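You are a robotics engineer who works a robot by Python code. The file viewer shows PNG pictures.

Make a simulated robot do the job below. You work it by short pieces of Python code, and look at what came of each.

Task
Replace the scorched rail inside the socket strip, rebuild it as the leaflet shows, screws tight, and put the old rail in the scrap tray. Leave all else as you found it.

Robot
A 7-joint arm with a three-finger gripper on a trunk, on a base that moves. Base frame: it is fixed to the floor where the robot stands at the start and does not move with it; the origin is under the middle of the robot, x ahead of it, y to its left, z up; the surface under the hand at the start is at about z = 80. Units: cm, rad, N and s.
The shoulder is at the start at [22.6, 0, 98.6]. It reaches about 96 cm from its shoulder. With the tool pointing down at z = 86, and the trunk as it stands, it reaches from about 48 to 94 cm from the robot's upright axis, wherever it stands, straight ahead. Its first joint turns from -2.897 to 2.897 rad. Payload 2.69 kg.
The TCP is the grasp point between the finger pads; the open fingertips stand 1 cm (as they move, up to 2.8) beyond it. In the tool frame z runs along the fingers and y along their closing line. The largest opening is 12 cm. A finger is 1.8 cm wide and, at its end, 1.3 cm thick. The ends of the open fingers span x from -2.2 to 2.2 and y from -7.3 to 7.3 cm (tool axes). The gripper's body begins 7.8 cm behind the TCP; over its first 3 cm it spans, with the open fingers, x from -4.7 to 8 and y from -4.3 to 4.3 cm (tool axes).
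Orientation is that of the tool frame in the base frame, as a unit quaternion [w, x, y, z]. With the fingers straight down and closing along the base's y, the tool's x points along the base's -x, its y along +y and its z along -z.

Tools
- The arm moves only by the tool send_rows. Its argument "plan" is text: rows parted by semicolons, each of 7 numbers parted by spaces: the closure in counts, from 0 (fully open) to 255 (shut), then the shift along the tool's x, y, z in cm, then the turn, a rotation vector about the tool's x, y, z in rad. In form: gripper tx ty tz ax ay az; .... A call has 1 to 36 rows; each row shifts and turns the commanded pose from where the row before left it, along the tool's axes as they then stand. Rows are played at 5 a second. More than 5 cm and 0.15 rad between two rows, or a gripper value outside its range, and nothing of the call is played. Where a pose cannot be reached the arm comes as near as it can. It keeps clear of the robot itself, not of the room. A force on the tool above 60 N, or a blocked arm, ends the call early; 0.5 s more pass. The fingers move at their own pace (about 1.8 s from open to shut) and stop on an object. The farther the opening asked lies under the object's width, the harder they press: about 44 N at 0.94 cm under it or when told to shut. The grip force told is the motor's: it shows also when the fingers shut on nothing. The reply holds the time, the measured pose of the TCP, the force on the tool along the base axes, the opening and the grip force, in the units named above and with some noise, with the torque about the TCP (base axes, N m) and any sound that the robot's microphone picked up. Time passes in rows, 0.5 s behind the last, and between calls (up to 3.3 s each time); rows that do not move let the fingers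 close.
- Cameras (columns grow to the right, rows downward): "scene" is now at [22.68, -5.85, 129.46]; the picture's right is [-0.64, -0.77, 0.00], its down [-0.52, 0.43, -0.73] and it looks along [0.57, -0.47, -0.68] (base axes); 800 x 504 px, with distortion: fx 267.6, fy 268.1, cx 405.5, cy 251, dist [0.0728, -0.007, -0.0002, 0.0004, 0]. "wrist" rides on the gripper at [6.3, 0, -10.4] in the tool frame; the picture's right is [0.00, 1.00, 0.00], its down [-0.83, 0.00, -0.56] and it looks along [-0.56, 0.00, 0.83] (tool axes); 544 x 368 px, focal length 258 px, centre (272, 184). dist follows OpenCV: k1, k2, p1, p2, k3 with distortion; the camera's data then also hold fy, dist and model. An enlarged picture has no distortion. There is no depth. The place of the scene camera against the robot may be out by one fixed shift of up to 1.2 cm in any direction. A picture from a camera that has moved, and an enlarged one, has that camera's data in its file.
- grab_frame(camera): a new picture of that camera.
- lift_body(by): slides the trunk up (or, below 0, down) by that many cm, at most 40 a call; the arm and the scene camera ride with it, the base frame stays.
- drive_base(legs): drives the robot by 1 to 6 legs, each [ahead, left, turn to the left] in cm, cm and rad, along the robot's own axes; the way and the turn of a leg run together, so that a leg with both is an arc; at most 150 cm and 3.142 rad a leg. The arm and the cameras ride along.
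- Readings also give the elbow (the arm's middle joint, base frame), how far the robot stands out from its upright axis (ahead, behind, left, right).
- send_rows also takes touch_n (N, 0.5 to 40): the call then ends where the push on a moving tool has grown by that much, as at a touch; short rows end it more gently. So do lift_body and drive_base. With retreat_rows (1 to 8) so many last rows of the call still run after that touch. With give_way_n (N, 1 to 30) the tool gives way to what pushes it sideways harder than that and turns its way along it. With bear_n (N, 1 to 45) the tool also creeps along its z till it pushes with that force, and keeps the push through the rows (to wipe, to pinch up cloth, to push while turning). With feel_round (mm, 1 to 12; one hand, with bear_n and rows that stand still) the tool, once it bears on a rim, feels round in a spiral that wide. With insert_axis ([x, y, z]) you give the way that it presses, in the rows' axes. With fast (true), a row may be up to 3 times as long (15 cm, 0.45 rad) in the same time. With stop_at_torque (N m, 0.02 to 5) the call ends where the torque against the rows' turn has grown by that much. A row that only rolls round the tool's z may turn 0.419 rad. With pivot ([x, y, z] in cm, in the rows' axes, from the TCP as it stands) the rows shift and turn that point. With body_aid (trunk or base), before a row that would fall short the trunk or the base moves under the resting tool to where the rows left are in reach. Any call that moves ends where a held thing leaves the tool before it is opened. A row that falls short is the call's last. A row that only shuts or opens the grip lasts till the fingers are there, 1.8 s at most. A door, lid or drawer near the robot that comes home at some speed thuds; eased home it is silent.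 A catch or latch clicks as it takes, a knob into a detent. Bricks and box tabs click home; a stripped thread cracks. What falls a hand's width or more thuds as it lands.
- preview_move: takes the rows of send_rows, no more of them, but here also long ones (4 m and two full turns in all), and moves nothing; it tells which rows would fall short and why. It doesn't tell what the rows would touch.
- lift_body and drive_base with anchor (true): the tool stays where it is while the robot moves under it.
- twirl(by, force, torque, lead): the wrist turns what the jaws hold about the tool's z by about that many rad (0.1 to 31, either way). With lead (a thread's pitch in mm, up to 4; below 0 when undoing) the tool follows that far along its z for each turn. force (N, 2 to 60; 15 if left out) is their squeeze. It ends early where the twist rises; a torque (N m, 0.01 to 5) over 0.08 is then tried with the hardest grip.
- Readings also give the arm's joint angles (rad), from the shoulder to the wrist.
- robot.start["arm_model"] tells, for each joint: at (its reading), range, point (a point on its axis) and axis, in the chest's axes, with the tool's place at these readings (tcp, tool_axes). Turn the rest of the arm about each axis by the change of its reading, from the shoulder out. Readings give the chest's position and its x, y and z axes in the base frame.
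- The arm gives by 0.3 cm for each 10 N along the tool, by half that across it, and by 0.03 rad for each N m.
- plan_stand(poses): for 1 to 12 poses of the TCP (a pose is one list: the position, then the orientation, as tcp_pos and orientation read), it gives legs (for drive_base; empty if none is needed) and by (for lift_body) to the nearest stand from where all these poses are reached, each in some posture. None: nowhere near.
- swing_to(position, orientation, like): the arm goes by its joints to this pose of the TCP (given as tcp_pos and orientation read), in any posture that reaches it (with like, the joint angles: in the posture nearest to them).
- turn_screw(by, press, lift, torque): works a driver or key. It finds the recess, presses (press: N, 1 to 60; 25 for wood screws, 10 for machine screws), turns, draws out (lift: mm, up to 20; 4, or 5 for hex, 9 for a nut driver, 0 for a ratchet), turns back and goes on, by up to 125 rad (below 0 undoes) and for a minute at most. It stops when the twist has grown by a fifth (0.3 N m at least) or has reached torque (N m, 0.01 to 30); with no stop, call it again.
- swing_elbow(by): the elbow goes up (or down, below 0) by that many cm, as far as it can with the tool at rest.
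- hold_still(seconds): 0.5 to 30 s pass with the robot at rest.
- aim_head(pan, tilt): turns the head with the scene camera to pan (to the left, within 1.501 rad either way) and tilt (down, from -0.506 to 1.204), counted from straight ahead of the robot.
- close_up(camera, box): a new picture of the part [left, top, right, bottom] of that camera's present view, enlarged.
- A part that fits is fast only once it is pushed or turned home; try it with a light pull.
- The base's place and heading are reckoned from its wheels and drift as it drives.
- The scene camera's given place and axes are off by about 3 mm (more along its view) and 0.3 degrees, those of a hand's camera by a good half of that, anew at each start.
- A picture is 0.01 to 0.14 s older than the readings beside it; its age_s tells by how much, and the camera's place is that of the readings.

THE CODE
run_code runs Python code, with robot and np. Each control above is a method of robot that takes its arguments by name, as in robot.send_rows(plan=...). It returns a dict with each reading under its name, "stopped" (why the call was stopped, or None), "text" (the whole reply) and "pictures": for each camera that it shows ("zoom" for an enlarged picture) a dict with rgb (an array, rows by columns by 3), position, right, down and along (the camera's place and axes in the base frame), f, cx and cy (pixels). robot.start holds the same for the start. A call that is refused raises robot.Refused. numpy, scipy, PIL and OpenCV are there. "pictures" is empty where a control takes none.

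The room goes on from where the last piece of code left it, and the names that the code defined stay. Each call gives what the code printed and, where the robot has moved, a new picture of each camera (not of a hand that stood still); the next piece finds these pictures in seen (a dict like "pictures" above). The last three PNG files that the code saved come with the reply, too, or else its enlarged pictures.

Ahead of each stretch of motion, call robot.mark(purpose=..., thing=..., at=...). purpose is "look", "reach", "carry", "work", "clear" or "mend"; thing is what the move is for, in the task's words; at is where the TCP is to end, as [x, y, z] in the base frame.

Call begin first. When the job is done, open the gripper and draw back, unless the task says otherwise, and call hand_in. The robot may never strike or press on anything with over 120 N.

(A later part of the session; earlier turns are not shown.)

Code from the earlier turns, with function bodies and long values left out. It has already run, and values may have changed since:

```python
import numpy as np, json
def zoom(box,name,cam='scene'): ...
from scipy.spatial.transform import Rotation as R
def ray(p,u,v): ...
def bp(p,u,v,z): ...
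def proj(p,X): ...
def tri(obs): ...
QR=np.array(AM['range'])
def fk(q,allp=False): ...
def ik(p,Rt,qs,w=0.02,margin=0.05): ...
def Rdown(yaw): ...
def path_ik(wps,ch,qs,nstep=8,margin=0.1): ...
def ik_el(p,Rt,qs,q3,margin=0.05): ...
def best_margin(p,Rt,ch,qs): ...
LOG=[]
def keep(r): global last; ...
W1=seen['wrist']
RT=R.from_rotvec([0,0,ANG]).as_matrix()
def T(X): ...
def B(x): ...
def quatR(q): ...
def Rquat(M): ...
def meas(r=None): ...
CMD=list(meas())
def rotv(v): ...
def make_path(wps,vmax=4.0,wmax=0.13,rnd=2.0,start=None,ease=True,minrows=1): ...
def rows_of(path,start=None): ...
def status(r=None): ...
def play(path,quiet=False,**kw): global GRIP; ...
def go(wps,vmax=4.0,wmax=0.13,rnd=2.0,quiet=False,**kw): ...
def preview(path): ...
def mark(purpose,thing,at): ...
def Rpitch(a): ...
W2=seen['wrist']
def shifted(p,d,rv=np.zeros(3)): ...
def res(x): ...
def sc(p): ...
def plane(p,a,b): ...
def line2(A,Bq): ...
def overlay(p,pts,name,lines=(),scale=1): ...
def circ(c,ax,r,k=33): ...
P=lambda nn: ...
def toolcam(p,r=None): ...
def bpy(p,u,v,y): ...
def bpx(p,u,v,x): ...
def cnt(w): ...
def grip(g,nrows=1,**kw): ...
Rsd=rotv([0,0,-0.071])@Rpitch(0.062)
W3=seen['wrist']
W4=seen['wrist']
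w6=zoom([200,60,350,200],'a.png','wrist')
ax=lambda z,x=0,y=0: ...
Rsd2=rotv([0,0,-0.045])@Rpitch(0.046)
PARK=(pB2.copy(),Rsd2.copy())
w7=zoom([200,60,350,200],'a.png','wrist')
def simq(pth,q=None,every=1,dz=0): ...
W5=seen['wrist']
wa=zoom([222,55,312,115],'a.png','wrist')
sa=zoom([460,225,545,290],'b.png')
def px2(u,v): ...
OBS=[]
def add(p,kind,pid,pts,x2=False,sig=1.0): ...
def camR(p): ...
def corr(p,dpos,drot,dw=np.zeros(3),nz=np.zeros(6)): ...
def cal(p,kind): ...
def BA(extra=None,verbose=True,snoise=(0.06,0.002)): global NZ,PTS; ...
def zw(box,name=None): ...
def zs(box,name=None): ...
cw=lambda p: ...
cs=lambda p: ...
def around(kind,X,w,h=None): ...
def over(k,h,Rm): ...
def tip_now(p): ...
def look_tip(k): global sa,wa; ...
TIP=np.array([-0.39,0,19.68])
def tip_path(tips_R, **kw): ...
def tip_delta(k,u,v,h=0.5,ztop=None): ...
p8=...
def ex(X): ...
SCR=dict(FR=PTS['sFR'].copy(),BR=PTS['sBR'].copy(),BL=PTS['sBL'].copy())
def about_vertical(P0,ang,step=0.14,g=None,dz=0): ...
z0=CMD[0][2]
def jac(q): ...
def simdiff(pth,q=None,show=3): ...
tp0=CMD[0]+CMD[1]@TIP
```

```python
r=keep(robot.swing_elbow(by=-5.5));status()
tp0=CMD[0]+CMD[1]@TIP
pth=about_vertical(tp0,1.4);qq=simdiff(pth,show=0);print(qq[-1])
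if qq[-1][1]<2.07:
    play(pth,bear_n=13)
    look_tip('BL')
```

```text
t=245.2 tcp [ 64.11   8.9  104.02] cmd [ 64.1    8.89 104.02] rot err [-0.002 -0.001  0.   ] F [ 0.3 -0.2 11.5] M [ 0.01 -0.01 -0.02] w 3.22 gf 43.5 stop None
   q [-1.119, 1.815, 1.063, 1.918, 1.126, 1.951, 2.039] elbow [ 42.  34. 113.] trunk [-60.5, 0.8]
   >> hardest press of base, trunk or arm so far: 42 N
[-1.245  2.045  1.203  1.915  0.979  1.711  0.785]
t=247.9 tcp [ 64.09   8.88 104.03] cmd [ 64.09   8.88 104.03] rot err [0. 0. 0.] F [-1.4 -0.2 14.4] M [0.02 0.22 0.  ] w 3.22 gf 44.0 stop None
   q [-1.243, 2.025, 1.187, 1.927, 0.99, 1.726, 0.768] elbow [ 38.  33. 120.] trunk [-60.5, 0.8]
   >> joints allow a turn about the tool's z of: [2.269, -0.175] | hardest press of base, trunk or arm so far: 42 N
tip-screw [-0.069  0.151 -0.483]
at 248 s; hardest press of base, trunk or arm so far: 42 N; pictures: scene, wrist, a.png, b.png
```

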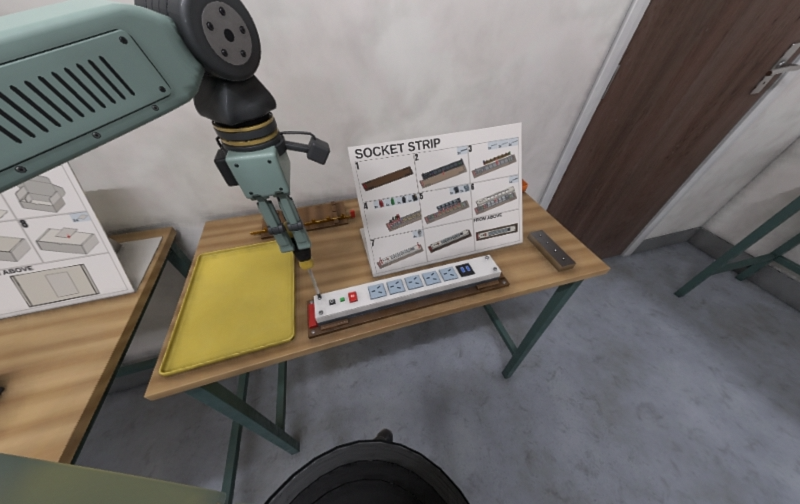

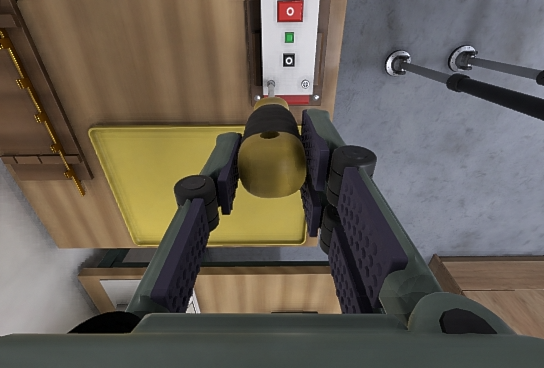

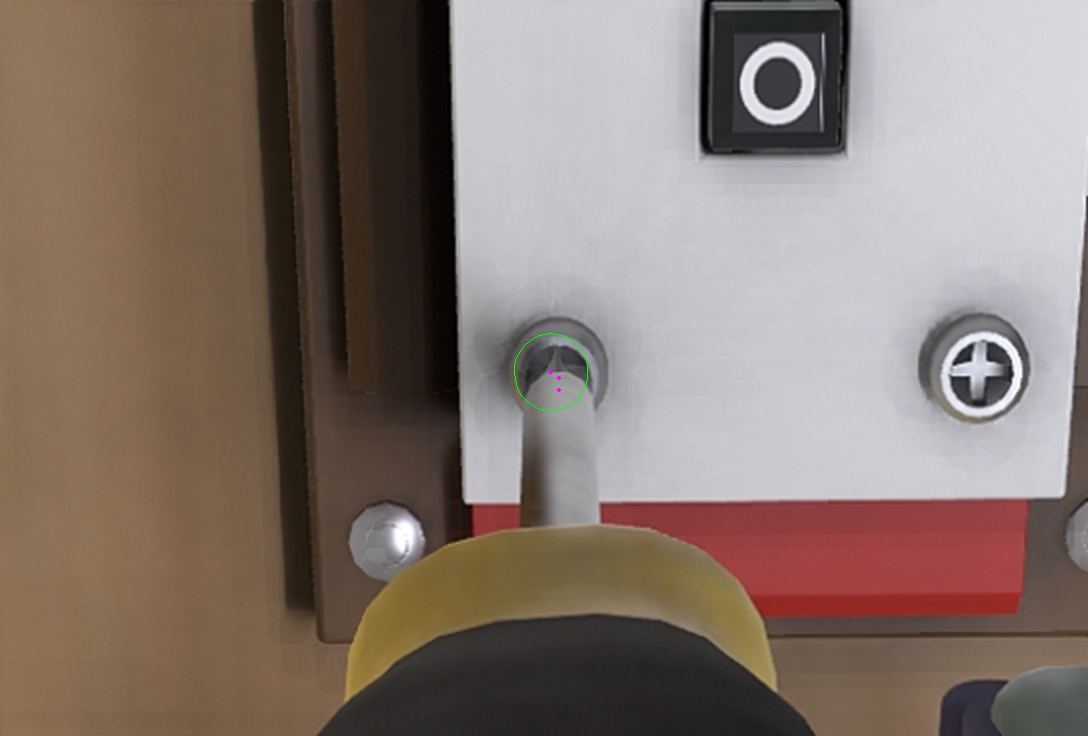

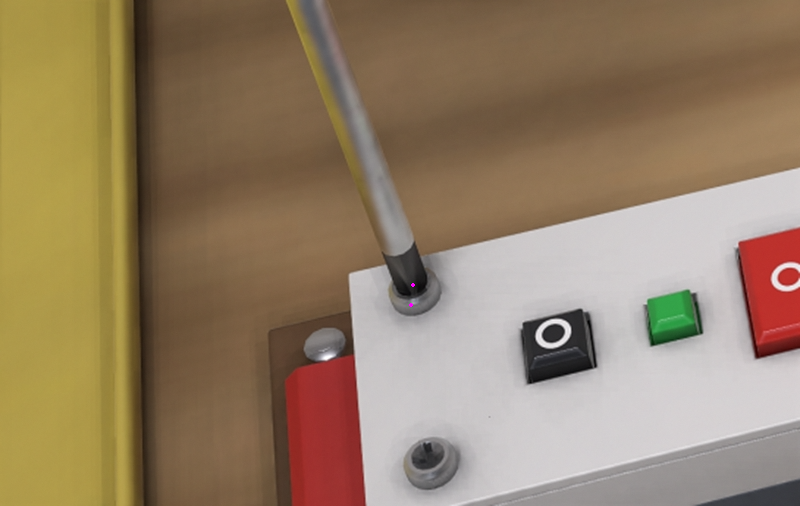

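```python
c=cw(wa);dFL=T(bp(c,*px2(984,376),84.64))-T(bp(c,*px2(559,372),84.64));print(dFL)
add(wa,'w','W12',dict(sFL=(984,376),btn=(777,83),rivBL=(387,541),cBL=(465,502),cFL=(1063,497)),True,sig=1.0)
def release_spring():
    # after a pressing call the robot's aim lies deeper than the measured pose
    F=T(last['wrist_force']);return np.array([-0.015*F[0],-0.015*F[1],-0.03*F[2]])
CMD[0]=CMD[0]+release_spring()
tp0=CMD[0]+CMD[1]@TIP;print(tp0)
R1=rotv([0,0,-np.pi/2])@CMD[1]
tgt=tp0+dFL;tgt[2]=84.64+0.45
pth=tip_path([(tp0+[0,0,1.8],None),(tgt+[0.5,0,0.5],rotv([0,0,-1.45])@CMD[1]),(tgt,R1)],vmax=1.2,wmax=0.135,rnd=0.4)
qq=simdiff(pth,show=4)
if qq[:,1].max()<2.07:
    mark('reach','screw',pth[-1][0]);play(pth);look_tip('FL')
```

```text
[-3.812  0.085  0.   ]
[64.065  8.982 83.914]
0 [ 64.1   8.9 104.1] [-1.24  2.03  1.19  1.92  0.99  1.73  0.77] [ 38.  33. 120.]
4 [ 63.2   8.9 105.4] [-1.22  1.97  1.12  1.92  1.01  1.82  1.1 ] [ 39.  33. 118.]
8 [ 62.    8.9 105.3] [-1.18  1.87  1.05  1.96  1.05  1.91  1.55] [ 40.  34. 115.]
12 [ 60.7   9.  105.3] [-1.15  1.78  0.97  1.99  1.08  2.01  2.  ] [ 41.  34. 112.]
14 [ 60.2   9.  104.8] [-1.15  1.76  0.97  2.02  1.09  2.02  2.13] [ 41.  35. 112.]
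t=251.3 tcp [ 60.22   9.16 104.6 ] cmd [ 60.16   9.02 104.77] rot err [-0.008  0.    -0.001] F [-0.7  0.9 -1.4] M [-0.01 -0.    0.02] w 3.22 gf 43.8 stop None
   q [-1.246, 1.888, 1.037, 2.021, 1.014, 1.881, 2.211] elbow [ 38.  35. 116.] trunk [-60.5, 0.8]
   >> joints allow a turn about the tool's z of: [0.873, -0.524] | hardest press of base, trunk or arm so far: 42 N
tip-screw [-0.013  0.284  0.255]
at 251 s; hardest press of base, trunk or arm so far: 42 N; pictures: scene, wrist, a.png, b.png
```

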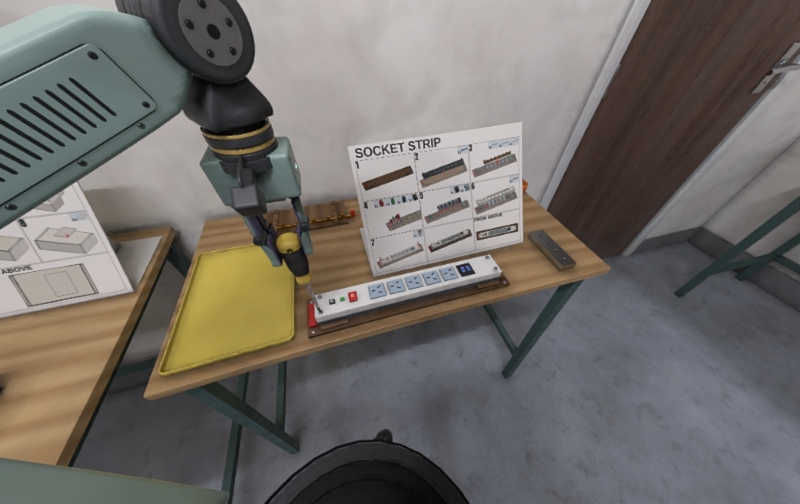

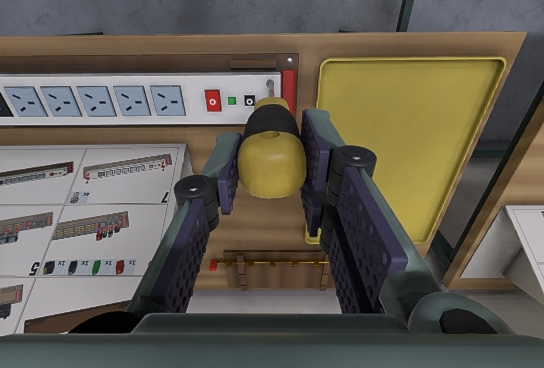

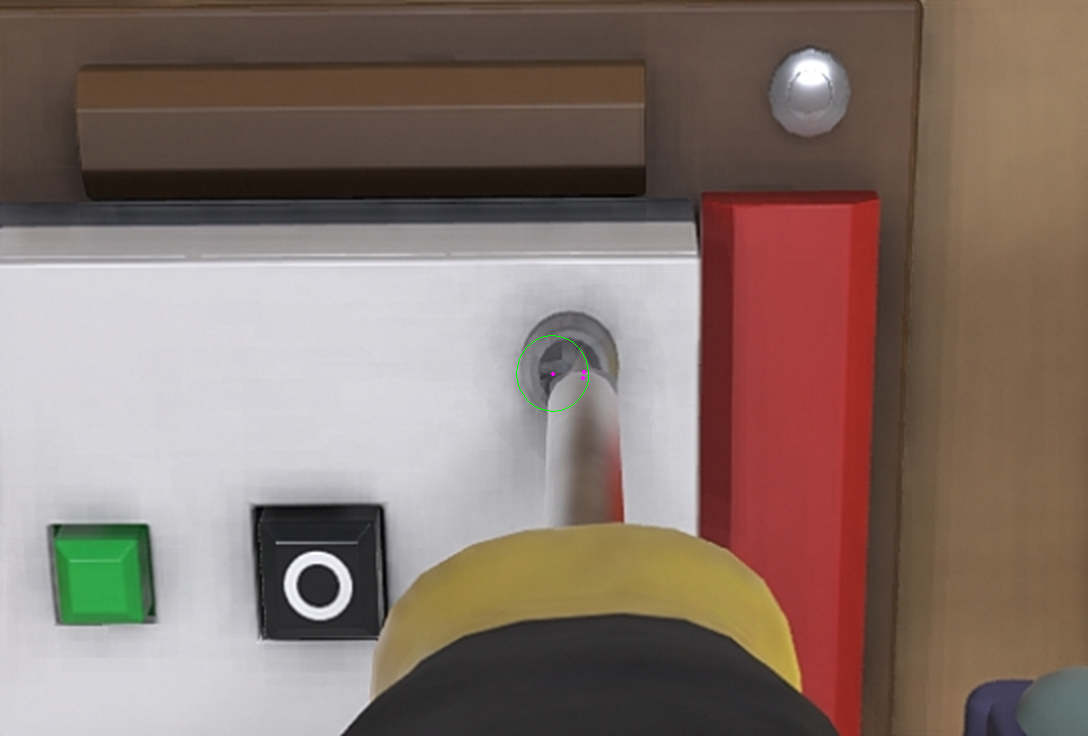

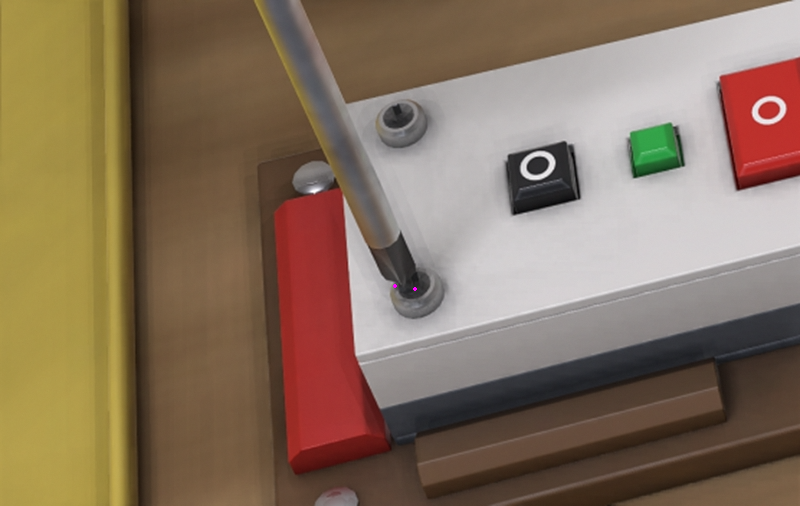

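```python
dl=tip_delta('FL',568,367,h=0.25)
mark('work','screw',CMD[0]+dl)
go([(CMD[0]+dl,None)],vmax=0.4,quiet=True)
grip(255,5,bear_n=12)
print('tcp z',CMD[0][2])
if CMD[0][2]<104.2:
    r=keep(robot.swing_elbow(by=-3.8));status()
    tp0=CMD[0]+CMD[1]@TIP
    pth=about_vertical(tp0,1.0);qq=simdiff(pth,show=0);print(qq[-1])
    if qq[-1][1]<2.0: play(pth,bear_n=14)
look_tip('FL')
```

```text
screw [59.968  8.974 84.64 ] delta [-0.044 -0.142 -0.005]
t=253.0 tcp [ 60.1    8.96 104.02] cmd [ 60.1    8.96 104.02] rot err [0. 0. 0.] F [ 0.1  0.6 12.9] M [ 0.08 -0.06 -0.05] w 3.22 gf 44.2 stop None
   q [-1.244, 1.88, 1.045, 2.037, 1.026, 1.871, 2.201] elbow [ 39.  35. 115.] trunk [-60.5, 0.8]
   >> mean force: [-0.05, 0.16, 6.05] | joints allow a turn about the tool's z of: [0.873, -0.698] | hardest press of base, trunk or arm so far: 42 N
tcp z 104.01999999999998
t=253.8 tcp [ 60.1    8.97 104.02] cmd [ 60.1    8.96 104.02] rot err [-0.     0.002 -0.   ] F [ 0.7  0.4 13.3] M [ 0.05 -0.12  0.04] w 3.22 gf 43.9 stop None
   q [-1.183, 1.78, 0.995, 2.04, 1.079, 1.967, 2.14] elbow [ 40.  35. 113.] trunk [-60.5, 0.8]
   >> hardest press of base, trunk or arm so far: 42 N
[-1.3    1.964  1.089  2.043  0.98   1.773  1.255]
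t=255.9 tcp [ 60.12   8.79 104.06] cmd [ 60.12   8.79 104.06] rot err [0. 0. 0.] F [-0.1 -0.  12.5] M [ 0.06  0.05 -0.01] w 3.22 gf 43.6 stop None
   q [-1.286, 1.948, 1.084, 2.04, 0.988, 1.794, 1.25] elbow [ 37.  35. 118.] trunk [-60.5, 0.8]
   >> joints allow a turn about the tool's z of: [1.745, -0.349] | hardest press of base, trunk or arm so far: 42 N
tip-screw [ 0.025  0.072 -0.418]
at 256 s; hardest press of base, trunk or arm so far: 42 N; pictures: scene, wrist, a.png, b.png
```

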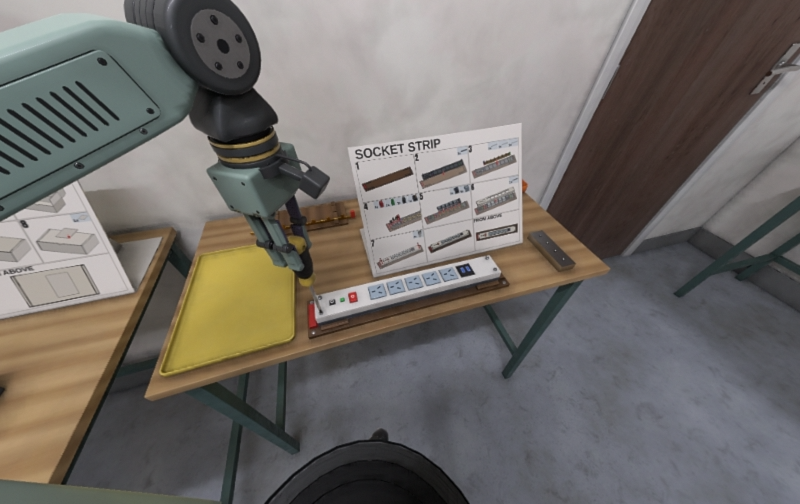

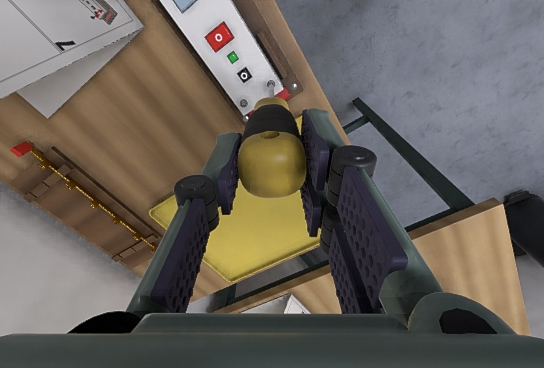

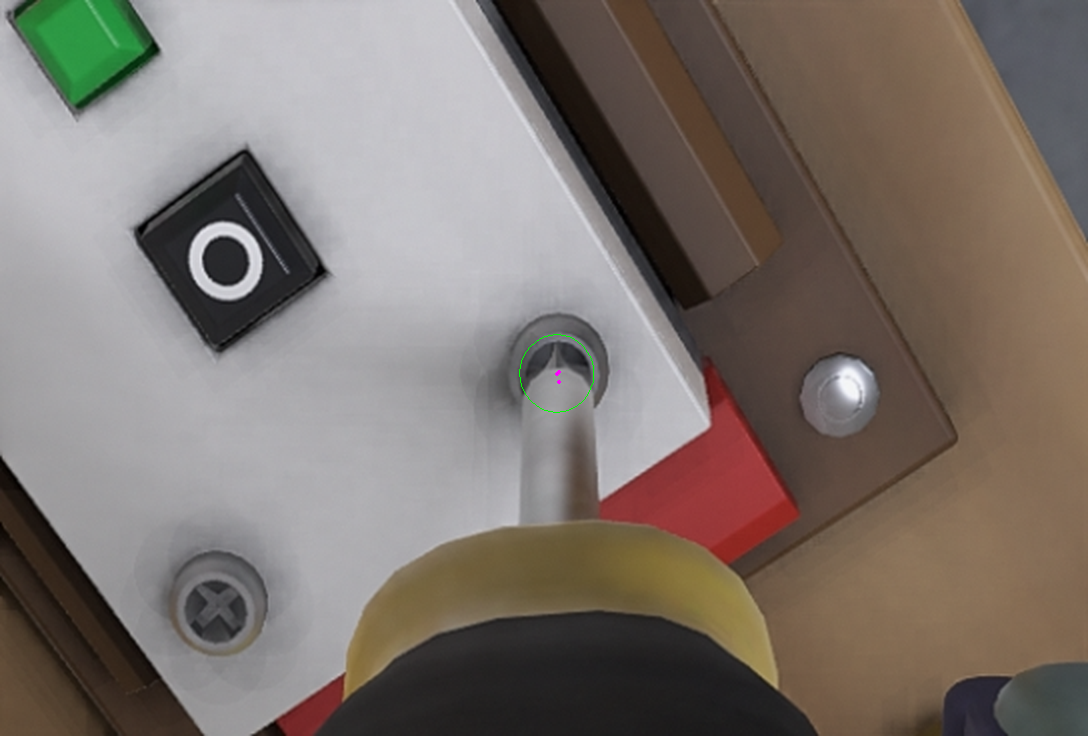

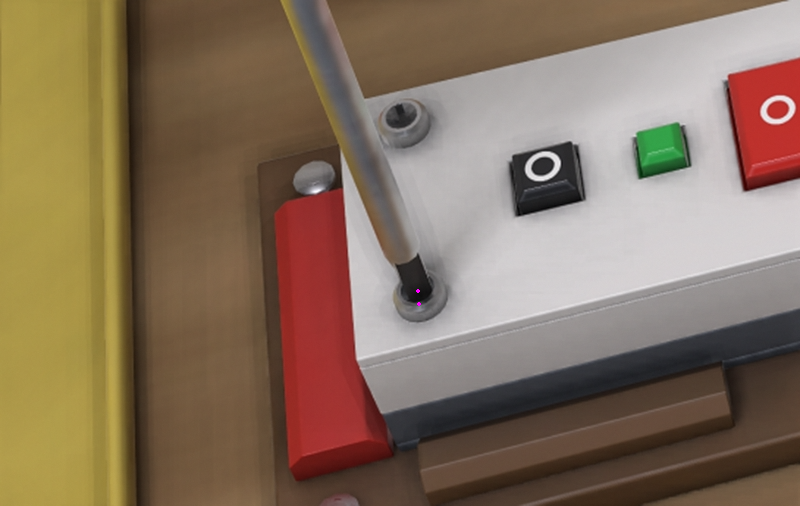

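```python
add(wa,'w','W13',dict(btn=(226,261),rivFL=(840,394),cFL=(710,427)),True,sig=1.0)
CMD[0]=CMD[0]+release_spring()
Ry=CMD[1].copy()
pP,RP=PARK
wps=[(CMD[0]+[0,0,2.6],None),((60,-14,106.5),Rdown(1.15)),((58.5,-33,106),Rdown(2.1)),((57,-43,104),rotv([0,0,-0.5])@Rpitch(1.15)),((54,-52.5,94),rotv([0,0,-0.1])@Rpitch(0.45)),(pP+[0.2,0,4],rotv([0,0,-0.045])@Rpitch(0.09)),(pP+[0,0,0.9],RP)]
pth=make_path(wps,rnd=3)
qq=simdiff(pth,show=2)
print([ (p+Rm@TIP).round(1).tolist() for p,Rm,g in pth[::2]])
preview(pth);
```

```text
0 [ 60.1   8.4 105.4] [-1.28  1.97  1.06  2.01  0.96  1.81  1.24] [ 37.  34. 118.]
2 [ 60.1   1.4 106.4] [-1.14  2.07  1.08  2.    0.9   1.74  1.06] [ 40.  31. 122.]
4 [ 60.   -6.5 106.4] [-0.95  2.17  1.15  1.97  0.85  1.66  0.87] [ 44.  25. 124.]
6 [ 59.9 -14.5 106.5] [-0.68  2.17  1.22  1.88  0.89  1.67  0.62] [ 49.  20. 124.]
8 [ 59.5 -19.8 106.3] [-0.5   2.17  1.27  1.81  0.91  1.67  0.27] [ 52.  15. 124.]
10 [ 59.1 -25.  106.2] [-0.33  2.17  1.34  1.72  0.94  1.67 -0.04] [ 53.  10. 124.]
12 [ 58.7 -30.1 106.1] [-0.16  2.17  1.41  1.61  0.96  1.68 -0.34] [ 54.   5. 124.]
14 [ 58.2 -34.7 105.7] [-0.06  2.17  1.45  1.57  1.02  1.62 -0.62] [ 54.   2. 124.]
16 [ 57.7 -38.5 104.9] [-0.01  2.17  1.46  1.63  1.16  1.51 -0.93] [ 54.   1. 124.]
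18 [ 57.1 -42.3 104.1] [ 0.08  2.17  1.49  1.67  1.34  1.46 -1.25] [ 54.  -2. 124.]
20 [ 56.2 -45.5 101.4] [ 0.22  2.17  1.6   1.75  1.59  1.46 -1.58] [ 53.  -6. 123.]
22 [ 55.3 -48.5  98.2] [ 0.42  2.16  1.79  1.76  1.81  1.53 -1.88] [ 51. -12. 122.]
24 [ 54.3 -51.6  95. ] [ 0.66  2.09  1.99  1.67  1.99  1.68 -2.11] [ 48. -18. 119.]
26 [ 53.2 -53.8  89.9] [ 0.87  1.94  2.2   1.54  2.16  1.82 -2.27] [ 45. -24. 114.]
28 [ 52.3 -55.1  84. ] [ 1.03  1.77  2.36  1.36  2.29  1.91 -2.35] [ 41. -28. 107.]
29 [ 52.3 -55.2  82.6] [ 1.04  1.73  2.38  1.33  2.31  1.91 -2.36] [ 41. -28. 106.]
[[60.1, 8.5, 85.7], [60.1, 1.5, 86.7], [60.2, -6.3, 86.7], [60.1, -14.1, 86.8], [59.6, -19.4, 86.7], [59.1, -24.6, 86.5], [58.6, -29.7, 86.4], [59.1, -35.4, 86.0], [61.1, -40.9, 85.7], [63.3, -45.8, 85.8], [66.4, -49.3, 85.0], [69.1, -51.8, 84.6], [71.1, -53.8, 84.9], [72.0, -55.2, 84.2], [71.9, -56.0, 82.3]]
every row is in reach
at 256 s; hardest press of base, trunk or arm so far: 42 N; pictures: scene, wrist
```

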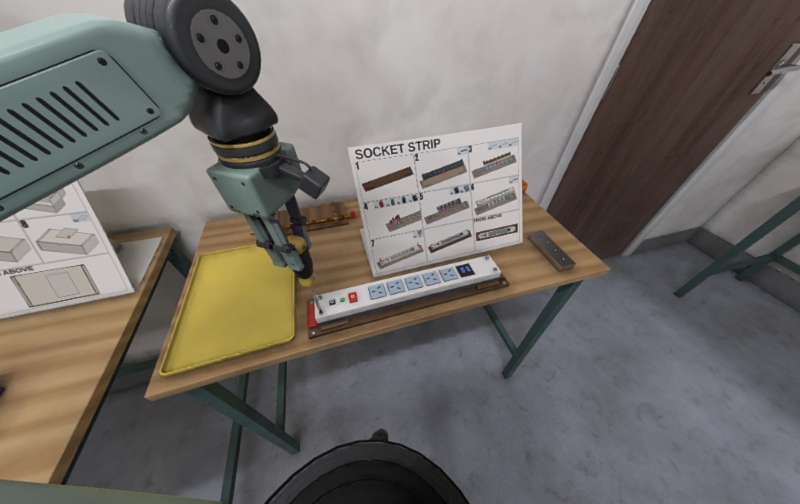

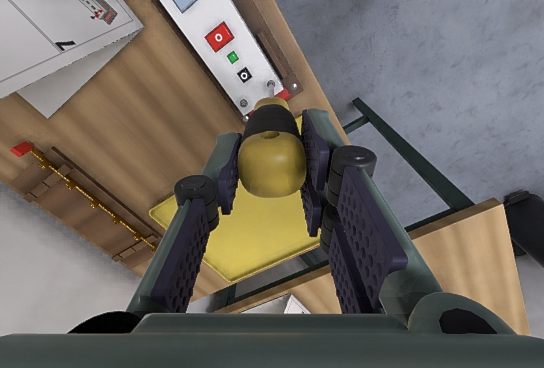

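```python
wps[1]=((60,-15,106.3),Rdown(0.85))
pth=make_path(wps,rnd=3,wmax=0.135)
qq=simdiff(pth,show=0);print(len(pth),(qq[:,1]-qq[:,0]).max())
mark('carry','screwdriver',pP)
play(pth)
```

```text
31 3.242773088869771
t=262.7 tcp [ 52.73 -55.17  82.23] cmd [ 52.25 -55.17  82.62] rot err [ 0.002 -0.002  0.003] F [-0.5  0.3 -1.6] M [0.02 0.08 0.01] w 3.18 gf 44.0 stop None
   q [0.995, 1.67, 2.288, 1.311, 2.424, 1.958, -2.309] elbow [ 42. -28. 104.] trunk [-60.6, 0.7]
   >> joints allow a turn about the tool's z of: [5.411, -0.698] | hardest press of base, trunk or arm so far: 42 N
at 263 s; hardest press of base, trunk or arm so far: 42 N; pictures: scene, wrist
```

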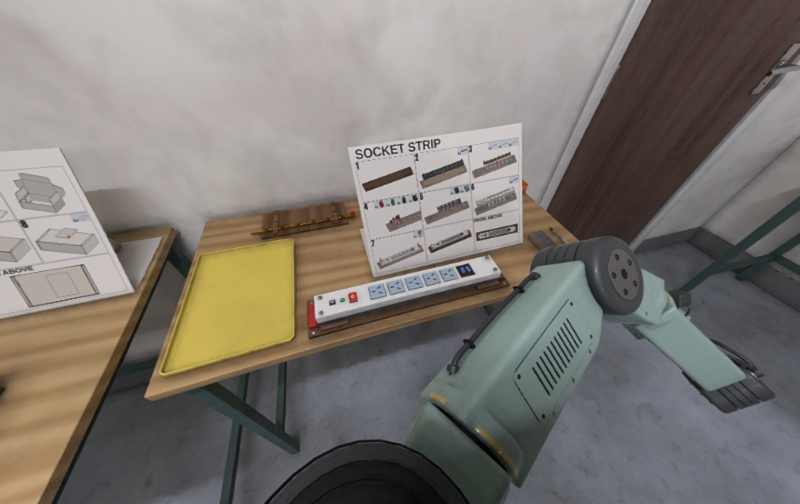

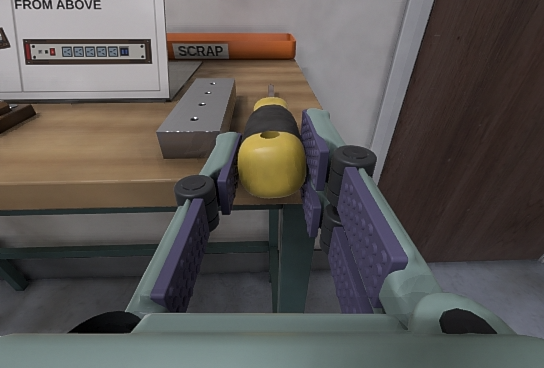

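```python
def sync(a=1.0,b=0.5):
    p,Rm=meas();CMD[0]=CMD[0]+a*(p-CMD[0]);CMD[1]=rotv(b*R.from_matrix(Rm@CMD[1].T).as_rotvec())@CMD[1]
sync()
go([(np.array([52.3,-55.12,81.85]),RP),(np.array([52.3,-55.12,81.55]),RP)],vmax=0.25,rnd=0,touch_n=2.5)
```

```text
t=264.1 tcp [ 52.24 -55.22  81.68] cmd [ 52.3  -55.12  81.55] rot err [ 0.002 -0.002  0.003] F [-0.9  0.4 -0.8] M [ 0.02  0.06 -0.02] w 3.18 gf 44.2 stop None
   q [1.002, 1.658, 2.288, 1.309, 2.424, 1.965, -2.316] elbow [ 42. -28. 104.] trunk [-60.6, 0.7]
   >> joints allow a turn about the tool's z of: [5.411, -0.698] | hardest press of base, trunk or arm so far: 42 N
at 264 s; hardest press of base, trunk or arm so far: 42 N; pictures: scene, wrist
```

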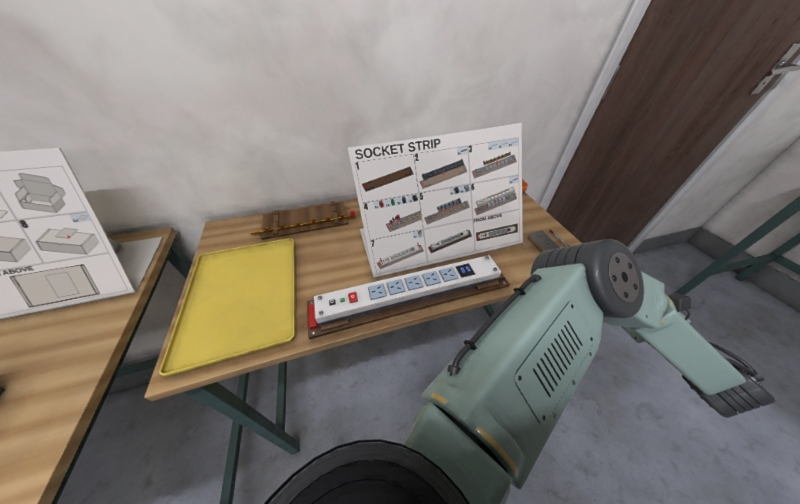

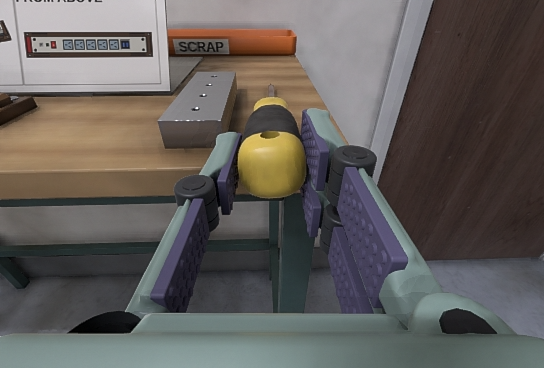

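```python
go([(CMD[0]+[0,0,-0.3],RP)],vmax=0.1,rnd=0,touch_n=1.8)
if T(last['wrist_force'])[2]>0.0 or last['stopped']:
    PARK=(meas()[0].copy(),RP.copy())
    mark('clear','screwdriver',CMD[0])
    grip(cnt(4.4),1)
```

```text
t=265.6 tcp [ 52.2  -55.17  81.49] cmd [ 52.2  -55.17  81.49] rot err [0. 0. 0.] F [-0.8  0.4  1.2] M [-0.02 -0.07  0.  ] w 3.18 gf 44.3 stop stopped in row 5: the force on the tool changed by as much as was asked; the commanded pose now lies on the row's line, as far along as the tool got
   q [1.007, 1.653, 2.293, 1.299, 2.428, 1.967, -2.316] elbow [ 42. -28. 104.] trunk [-60.6, 0.7]
   >> joints allow a turn about the tool's z of: [5.411, -0.698] | hardest press of base, trunk or arm so far: 42 N | stopped in row 5: the force on the tool changed by as much as was asked; the commanded pose now lies on the row's line, as far along as the tool got
t=266.1 tcp [ 52.2  -55.16  81.48] cmd [ 52.2  -55.17  81.49] rot err [ 0.004  0.011 -0.   ] F [-0.8  1.3  1. ] M [ 0.02 -0.    0.02] w 4.46 gf 0.4 stop None
   q [1.005, 1.655, 2.288, 1.302, 2.424, 1.963, -2.314] elbow [ 42. -28. 104.] trunk [-60.6, 0.7]
   >> mean force: [0.23, 0.13, 0.23] | joints allow a turn about the tool's z of: [5.411, -0.698] | hardest press of base, trunk or arm so far: 42 N
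at 266 s; hardest press of base, trunk or arm so far: 42 N; pictures: scene, wrist
```

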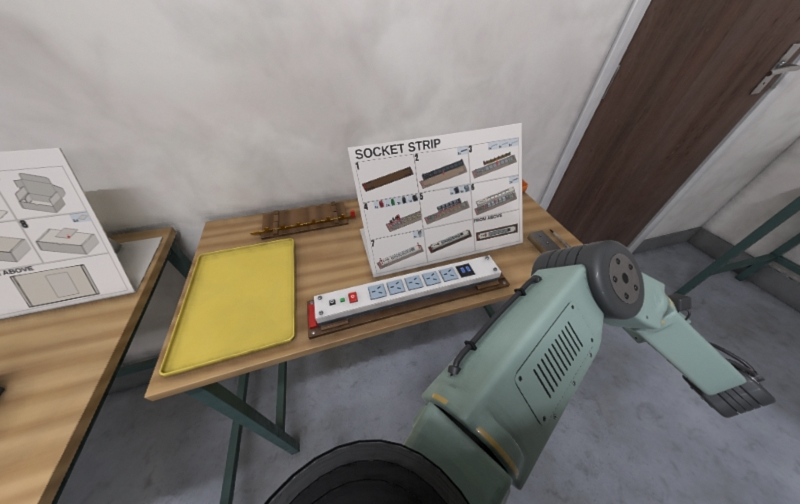

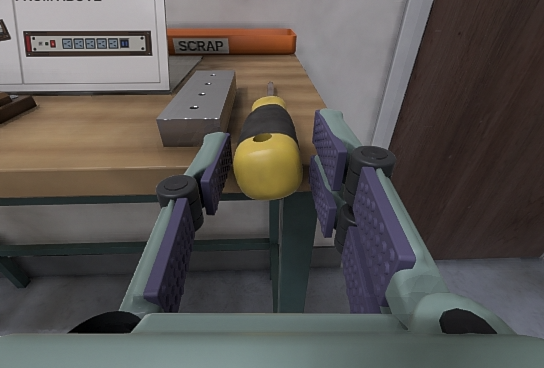

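```python
CMD[1]=RP.copy()
W_park=seen['wrist']
g1=cnt(5.2);g2=cnt(2.0)
pFR=np.array([*SCR['FR'][:2],89.0])
wps=[(CMD[0]+[0,0.1,4.5],rotv([0,0,-0.045])@Rpitch(0.12),g1),((54,-50,91),rotv([0,0,-0.25])@Rpitch(0.7),g1),((58,-38,92),Rdown(2.1),g2),(pFR+[0,-0.5,1.0],Rdown(1.2),g2),(pFR,Rdown(1.1),g2)]
pth=make_path(wps,rnd=2.5,wmax=0.135)
qq=simdiff(pth,show=4)
mark('reach','screw',pFR)
play(pth);sync()
def look_at(X,w=110,ws=80,pts=(),lines=()):
    global wa,sa
    wa=zw(around('w',X,w));sa=zs(around('s',X,ws))
    overlay(cw(wa),pts,'a.png',lines,2);overlay(cs(sa),pts,'b.png',lines,1)
look_at(SCR['FR']+[0,0,0.8],pts=[np.array([*CMD[0][:2],84.85])])
```

```text
0 [ 52.2 -55.1  83.3] [ 0.98  1.7   2.26  1.35  2.4   1.96 -2.3 ] [ 43. -28. 105.]
4 [ 53.5 -51.4  89.7] [ 0.61  1.93  1.93  1.73  2.14  1.72 -2.12] [ 51. -18. 114.]
8 [ 55.3 -46.1  91.3] [ 0.25  1.96  1.66  1.85  1.81  1.46 -1.6 ] [ 56.  -8. 116.]
12 [ 57.2 -40.5  91.8] [ 0.08  1.88  1.52  1.72  1.43  1.51 -0.92] [ 59.  -2. 114.]
16 [ 58.7 -35.7  91.3] [ 0.    1.81  1.48  1.68  1.33  1.64 -0.34] [ 60.   0. 112.]
20 [ 59.9 -31.6  90.1] [-0.11  1.75  1.44  1.77  1.37  1.66  0.22] [ 60.   4. 110.]
22 [ 60.  -30.7  89. ] [-0.13  1.73  1.45  1.8   1.39  1.65  0.36] [ 60.   5. 109.]
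t=271.1 tcp [ 60.06 -30.56  88.95] cmd [ 60.   -30.71  89.  ] rot err [-0.    -0.     0.004] F [0.8 0.2 1.4] M [-0.   -0.02 -0.01] w 1.98 gf 0.0 stop None
   q [-0.138, 1.705, 1.424, 1.806, 1.405, 1.679, 0.356] elbow [ 60.   5. 108.] trunk [-60.6, 0.7]
   >> joints allow a turn about the tool's z of: [2.618, -3.491] | hardest press of base, trunk or arm so far: 42 N
at 271 s; hardest press of base, trunk or arm so far: 42 N; pictures: scene, wrist, a.png, b.png
```

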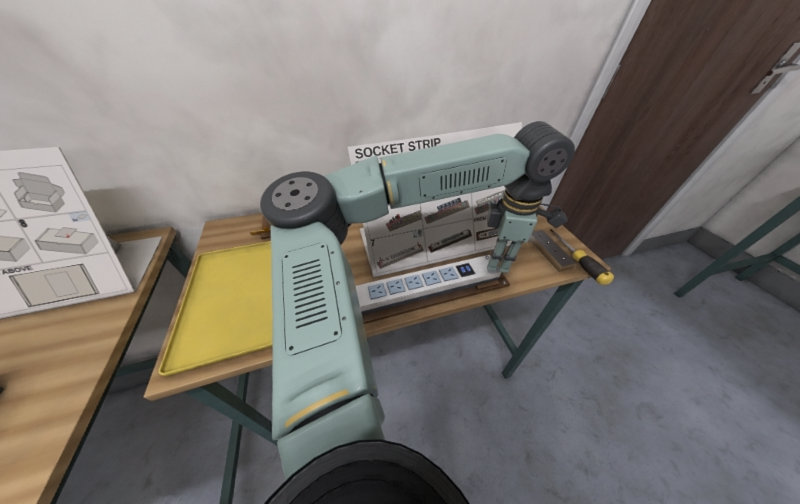

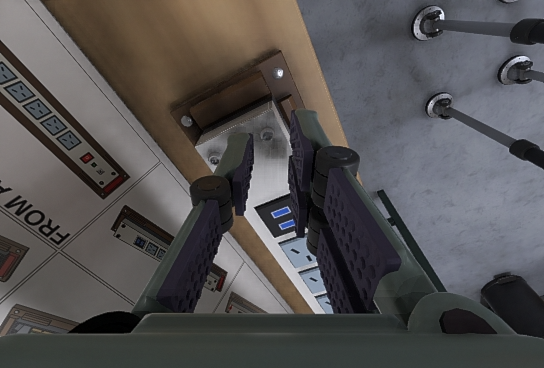

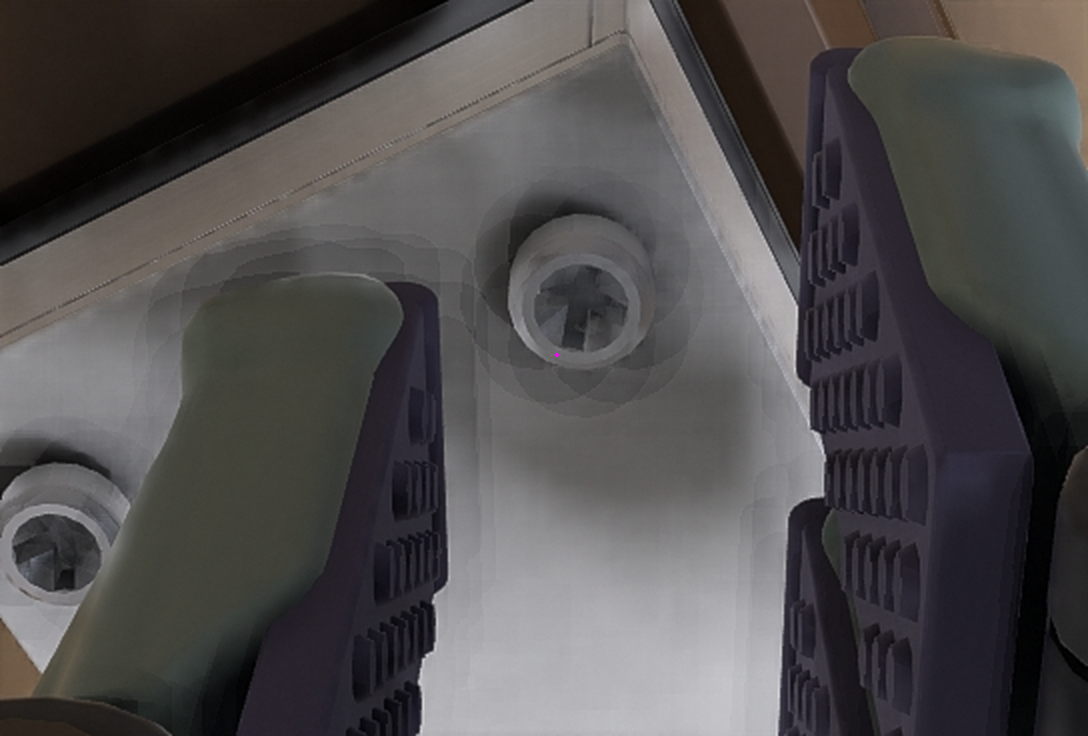

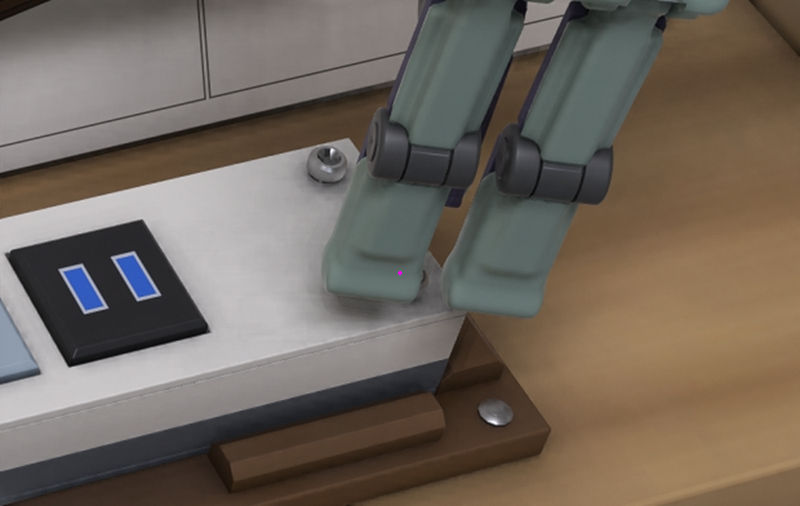

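```python
def cam_in_tool(p,r):
    tp,Rm=meas(r);return Rm.T@(T(p['position'])-tp),R.from_matrix((Rm.T@RT.T@camR(p))@NOM.T).as_rotvec()
NOM=np.array([[0,1,0],[-0.8309,0,-0.5564],[-0.5564,0,0.8309]]).T
byt={round(l['time_s'],1):l for l in LOG}
for nm,p,tt in (('W1',W1,3.0),('W2',W2,9.7),('W3',W3,13.3),('W4',W4,16.0),('w6',w6,17.7),('w7',w7,19.0),('W5',W5,24.0),('W8',p8,88.0),('park',W_park,266.1),('now',wa,271.1),('seen',seen['wrist'],271.1)):
    a,b=cam_in_tool(p,byt[tt]);print(nm,a,b.round(4))
for pid,tt in (('W10',200.8),('W11',204.9),('W12',247.9),('W13',255.9)):
    p=[o[1] for o in OBS if o[3]==pid][0];a,b=cam_in_tool(p,byt[tt]);print(pid,a,b.round(4))
print(wa['f'],wa['cx'],wa['cy'])
```

```text
W1 [  6.352  -0.15  -10.31 ] [-0.    -0.001 -0.005]
W2 [  6.201   0.056 -10.632] [ 0.     0.001 -0.005]
W3 [  6.412  -0.107 -10.59 ] [ 0.001  0.    -0.002]
W4 [  6.313  -0.017 -10.7  ] [-0.002 -0.001 -0.003]
w6 [  6.163  -0.088 -10.539] [-0.002  0.002 -0.004]
w7 [  6.271   0.119 -10.647] [-0.003 -0.    -0.004]
W5 [  6.238   0.131 -10.252] [-0.001 -0.    -0.005]
W8 [  5.924  -0.146 -10.515] [-0.001 -0.    -0.005]
park [  6.399  -0.075 -10.709] [ 0.001  0.001 -0.003]
now [  6.389   0.329 -10.48 ] [ 0.001  0.004 -0.007]
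seen [  6.389   0.329 -10.48 ] [ 0.001  0.004 -0.007]
W10 [  6.318  -0.085 -10.313] [-0.001  0.    -0.002]
W11 [  6.26    0.197 -10.411] [ 0.001  0.001 -0.007]
W12 [  6.303   0.303 -10.296] [ 0.     0.001 -0.005]
W13 [  6.391   0.112 -10.309] [ 0.001 -0.002 -0.005]
1273.5 311.6 391.7
at 271 s; hardest press of base, trunk or arm so far: 42 N; pictures: none, as the robot has not moved
```

```python
MP=np.array([6.29,0.03,-10.45]);MR=rotv([-0.0003,0.0004,-0.0045])@NOM
def hand_of(p):
    M=RT.T@camR(p);U,_,Vt=np.linalg.svd(M);Rm=U@Vt@MR.T;return T(p['position'])-Rm@MP,Rm
def hand(): return hand_of(robot.grab_frame(camera='wrist')['pictures']['wrist'])
for nm,p,c,Rc_ in (('W2',W2,(52,-55.6,86.5),Rpitch(0.25)),('W3',W3,(58.7,-55.65,83.03),Rsd),('W4',W4,(52.2,-55.25,83.13),Rsd),('w6',w6,(52.15,-55.25,81.72),Rsd),('w7',w7,(52.25,-55.17,81.72),Rsd2),('W5',W5,(59.96,-31.02,104.7),Rdown(1.9)),('now',wa,(60,-30.71,89),Rdown(1.1))):
    a,b=hand_of(p);print(nm,(a-c).round(2),R.from_matrix(b@Rc_.T).as_rotvec().round(4))
tp,Rm=hand()
X=T(bp(cw(wa),*px2(581,304),84.85));print('screw',X,'in tool',Rm.T@(X-tp))
# pads in the tool frame
def toolcam2(p):
    tp,Rm=hand_of(p);c=cw(p);q=dict(c);q['position']=Rm.T@(T(c['position'])-tp)
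    for k in('right','down','along'):q[k]=Rm.T@T(c[k])
    return q
wt=toolcam2(wa)
for nm,u,v,y in (('dbl top',812,55,0.99),('dbl top low',797,378,0.99),('dbl2 top',788,510,0.99),('single top',438,290,-0.99),('single low',448,585,-0.99)): print(nm,bpy(wt,*px2(u,v),y))
print('head dia',np.linalg.norm(bp(cw(wa),*px2(508,292),84.7)-bp(cw(wa),*px2(655,292),84.7)))
print(T(tri([(cw(wa),*px2(1075,75)),(cs(sa),541,316)])[0]))
```

```text
W2 [-0.05  0.13 -0.01] [-0.003 -0.003  0.003]
W3 [-0.06  0.17 -0.12] [0.002 0.    0.004]
W4 [-0.07  0.15 -0.03] [0.002 0.005 0.   ]
w6 [-0.2   0.   -0.13] [0.003 0.001 0.001]
w7 [-0.3  -0.02 -0.12] [-0.004 -0.002 -0.002]
W5 [-0.27  0.13 -0.22] [-0.003  0.003 -0.001]
now [-0.27  0.17 -0.04] [-0.003  0.     0.006]
screw [ 59.778 -30.792  84.85 ] in tool [ 0.195 -0.152  4.112]
dbl top [2.544 0.99  1.572]
dbl top low [0.864 0.99  1.602]
dbl2 top [-0.007  0.99   1.817]
single top [ 0.444 -0.99   3.729]
single low [-1.471 -0.99   3.593]
head dia 0.9011155808097027
[ 56.643 -31.524  86.902]
at 271 s; hardest press of base, trunk or arm so far: 42 N; pictures: none, as the robot has not moved
```

```python
def sync(b=0.7):
    p,Rm=hand();CMD[0]=p.copy();CMD[1]=rotv(b*R.from_matrix(Rm@CMD[1].T).as_rotvec())@CMD[1]
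pk,Rk=hand_of(W_park);print('park by camera',pk,R.from_matrix(Rk@RP.T).as_rotvec())
pG=pk+[0,0.14,0.03]
sync()
wps=[(CMD[0]+[-1,-4,2.5],Rdown(1.7),g2),((54.5,-49,91),rotv([0,0,-0.3])@Rpitch(0.8),g1),(pG+[0.1,0,5.0],rotv([0,0,-0.045])@Rpitch(0.14),g1),(pG+[0,0,2.2],RP,g1)]
pth=make_path(wps,rnd=2.5,wmax=0.135)
qq=simdiff(pth,show=0);print(len(pth),qq[-1])
mark('mend','screwdriver',pG)
play(pth);sync();print(CMD[0])
```

```text
park by camera [ 51.958 -55.026  81.611] [ 0.005 -0.002  0.005]
22 [ 0.959  1.674  2.215  1.361  2.475  2.01  -2.27 ]
t=275.9 tcp [ 52.14 -55.01  83.96] cmd [ 51.96 -54.89  83.84] rot err [ 0.003 -0.001  0.002] F [-0.1  0.3 -0.3] M [-0.01 -0.01  0.  ] w 5.09 gf 0.0 stop None
   q [0.972, 1.691, 2.243, 1.351, 2.443, 1.99, -2.279] elbow [ 43. -27. 105.] trunk [-60.6, 0.7]
   >> joints allow a turn about the tool's z of: [5.411, -0.698] | hardest press of base, trunk or arm so far: 42 N
[ 51.913 -55.11   83.81 ]
at 276 s; hardest press of base, trunk or arm so far: 42 N; pictures: scene, wrist
```

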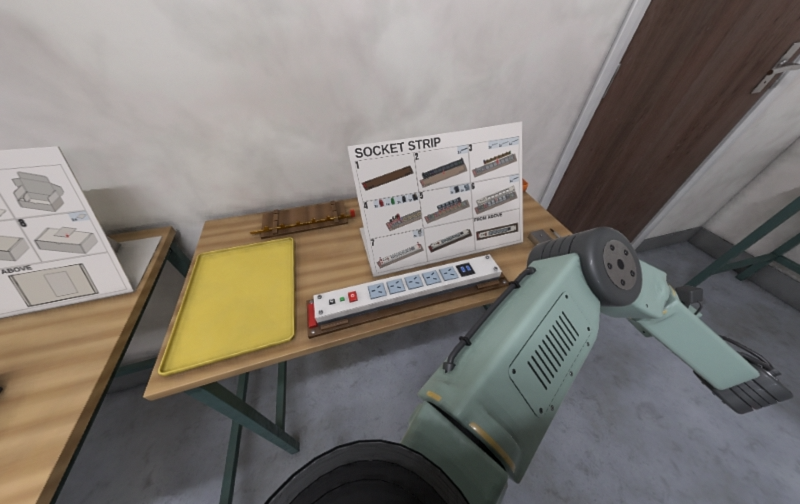

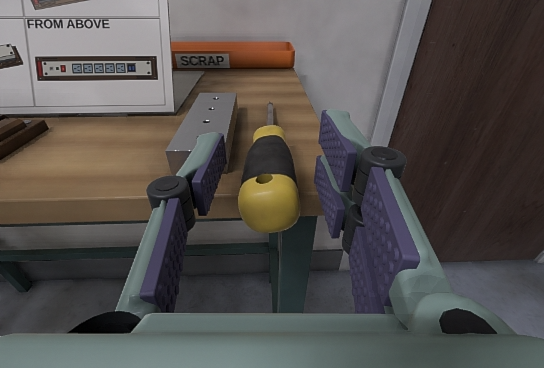

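```python
RP2=rotv([0,0,-0.043])@Rpitch(0.052)@rotv([0,0,-0.17])
go([(pG+[0.05,0.0,0.03],RP2,cnt(4.4))],vmax=0.9,wmax=0.08,quiet=True)
print(hand()[0])
grip(255,2)
PARK=hand();print(PARK[0])
W_held=robot.grab_frame(camera='wrist')['pictures']['wrist']
w7=zw([200,60,350,200])
tp,Rm=hand_of(w7);ax=lambda z,x=0,y=0.08:tp+Rm@np.array([x,y,z])
L=[circ(ax(-1.2+1.1),Rm[:,2],1.62),circ(ax(-1.2+9.4),Rm[:,2],1.25),[ax(-1.5),ax(19.7)]]
overlay(cw(w7),[ax(19.7)],'a.png',L,2)
```

```text
[ 52.101 -54.893  81.695]
t=278.3 tcp [ 52.19 -54.93  81.71] cmd [ 52.01 -54.89  81.67] rot err [ 0.001  0.003 -0.005] F [ 1.1 -0.5 -0.2] M [-0.05 -0.    0.  ] w 3.2 gf 43.5 stop None
   q [0.962, 1.637, 2.222, 1.332, 2.491, 1.993, -2.449] elbow [ 43. -27. 103.] trunk [-60.6, 0.7]
   >> mean force: [-0.08, -0.12, 0.37] | joints allow a turn about the tool's z of: [5.585, -0.524] | hardest press of base, trunk or arm so far: 42 N
[ 52.04  -54.862  81.739]
at 278 s; hardest press of base, trunk or arm so far: 42 N; pictures: scene, wrist, a.png
```

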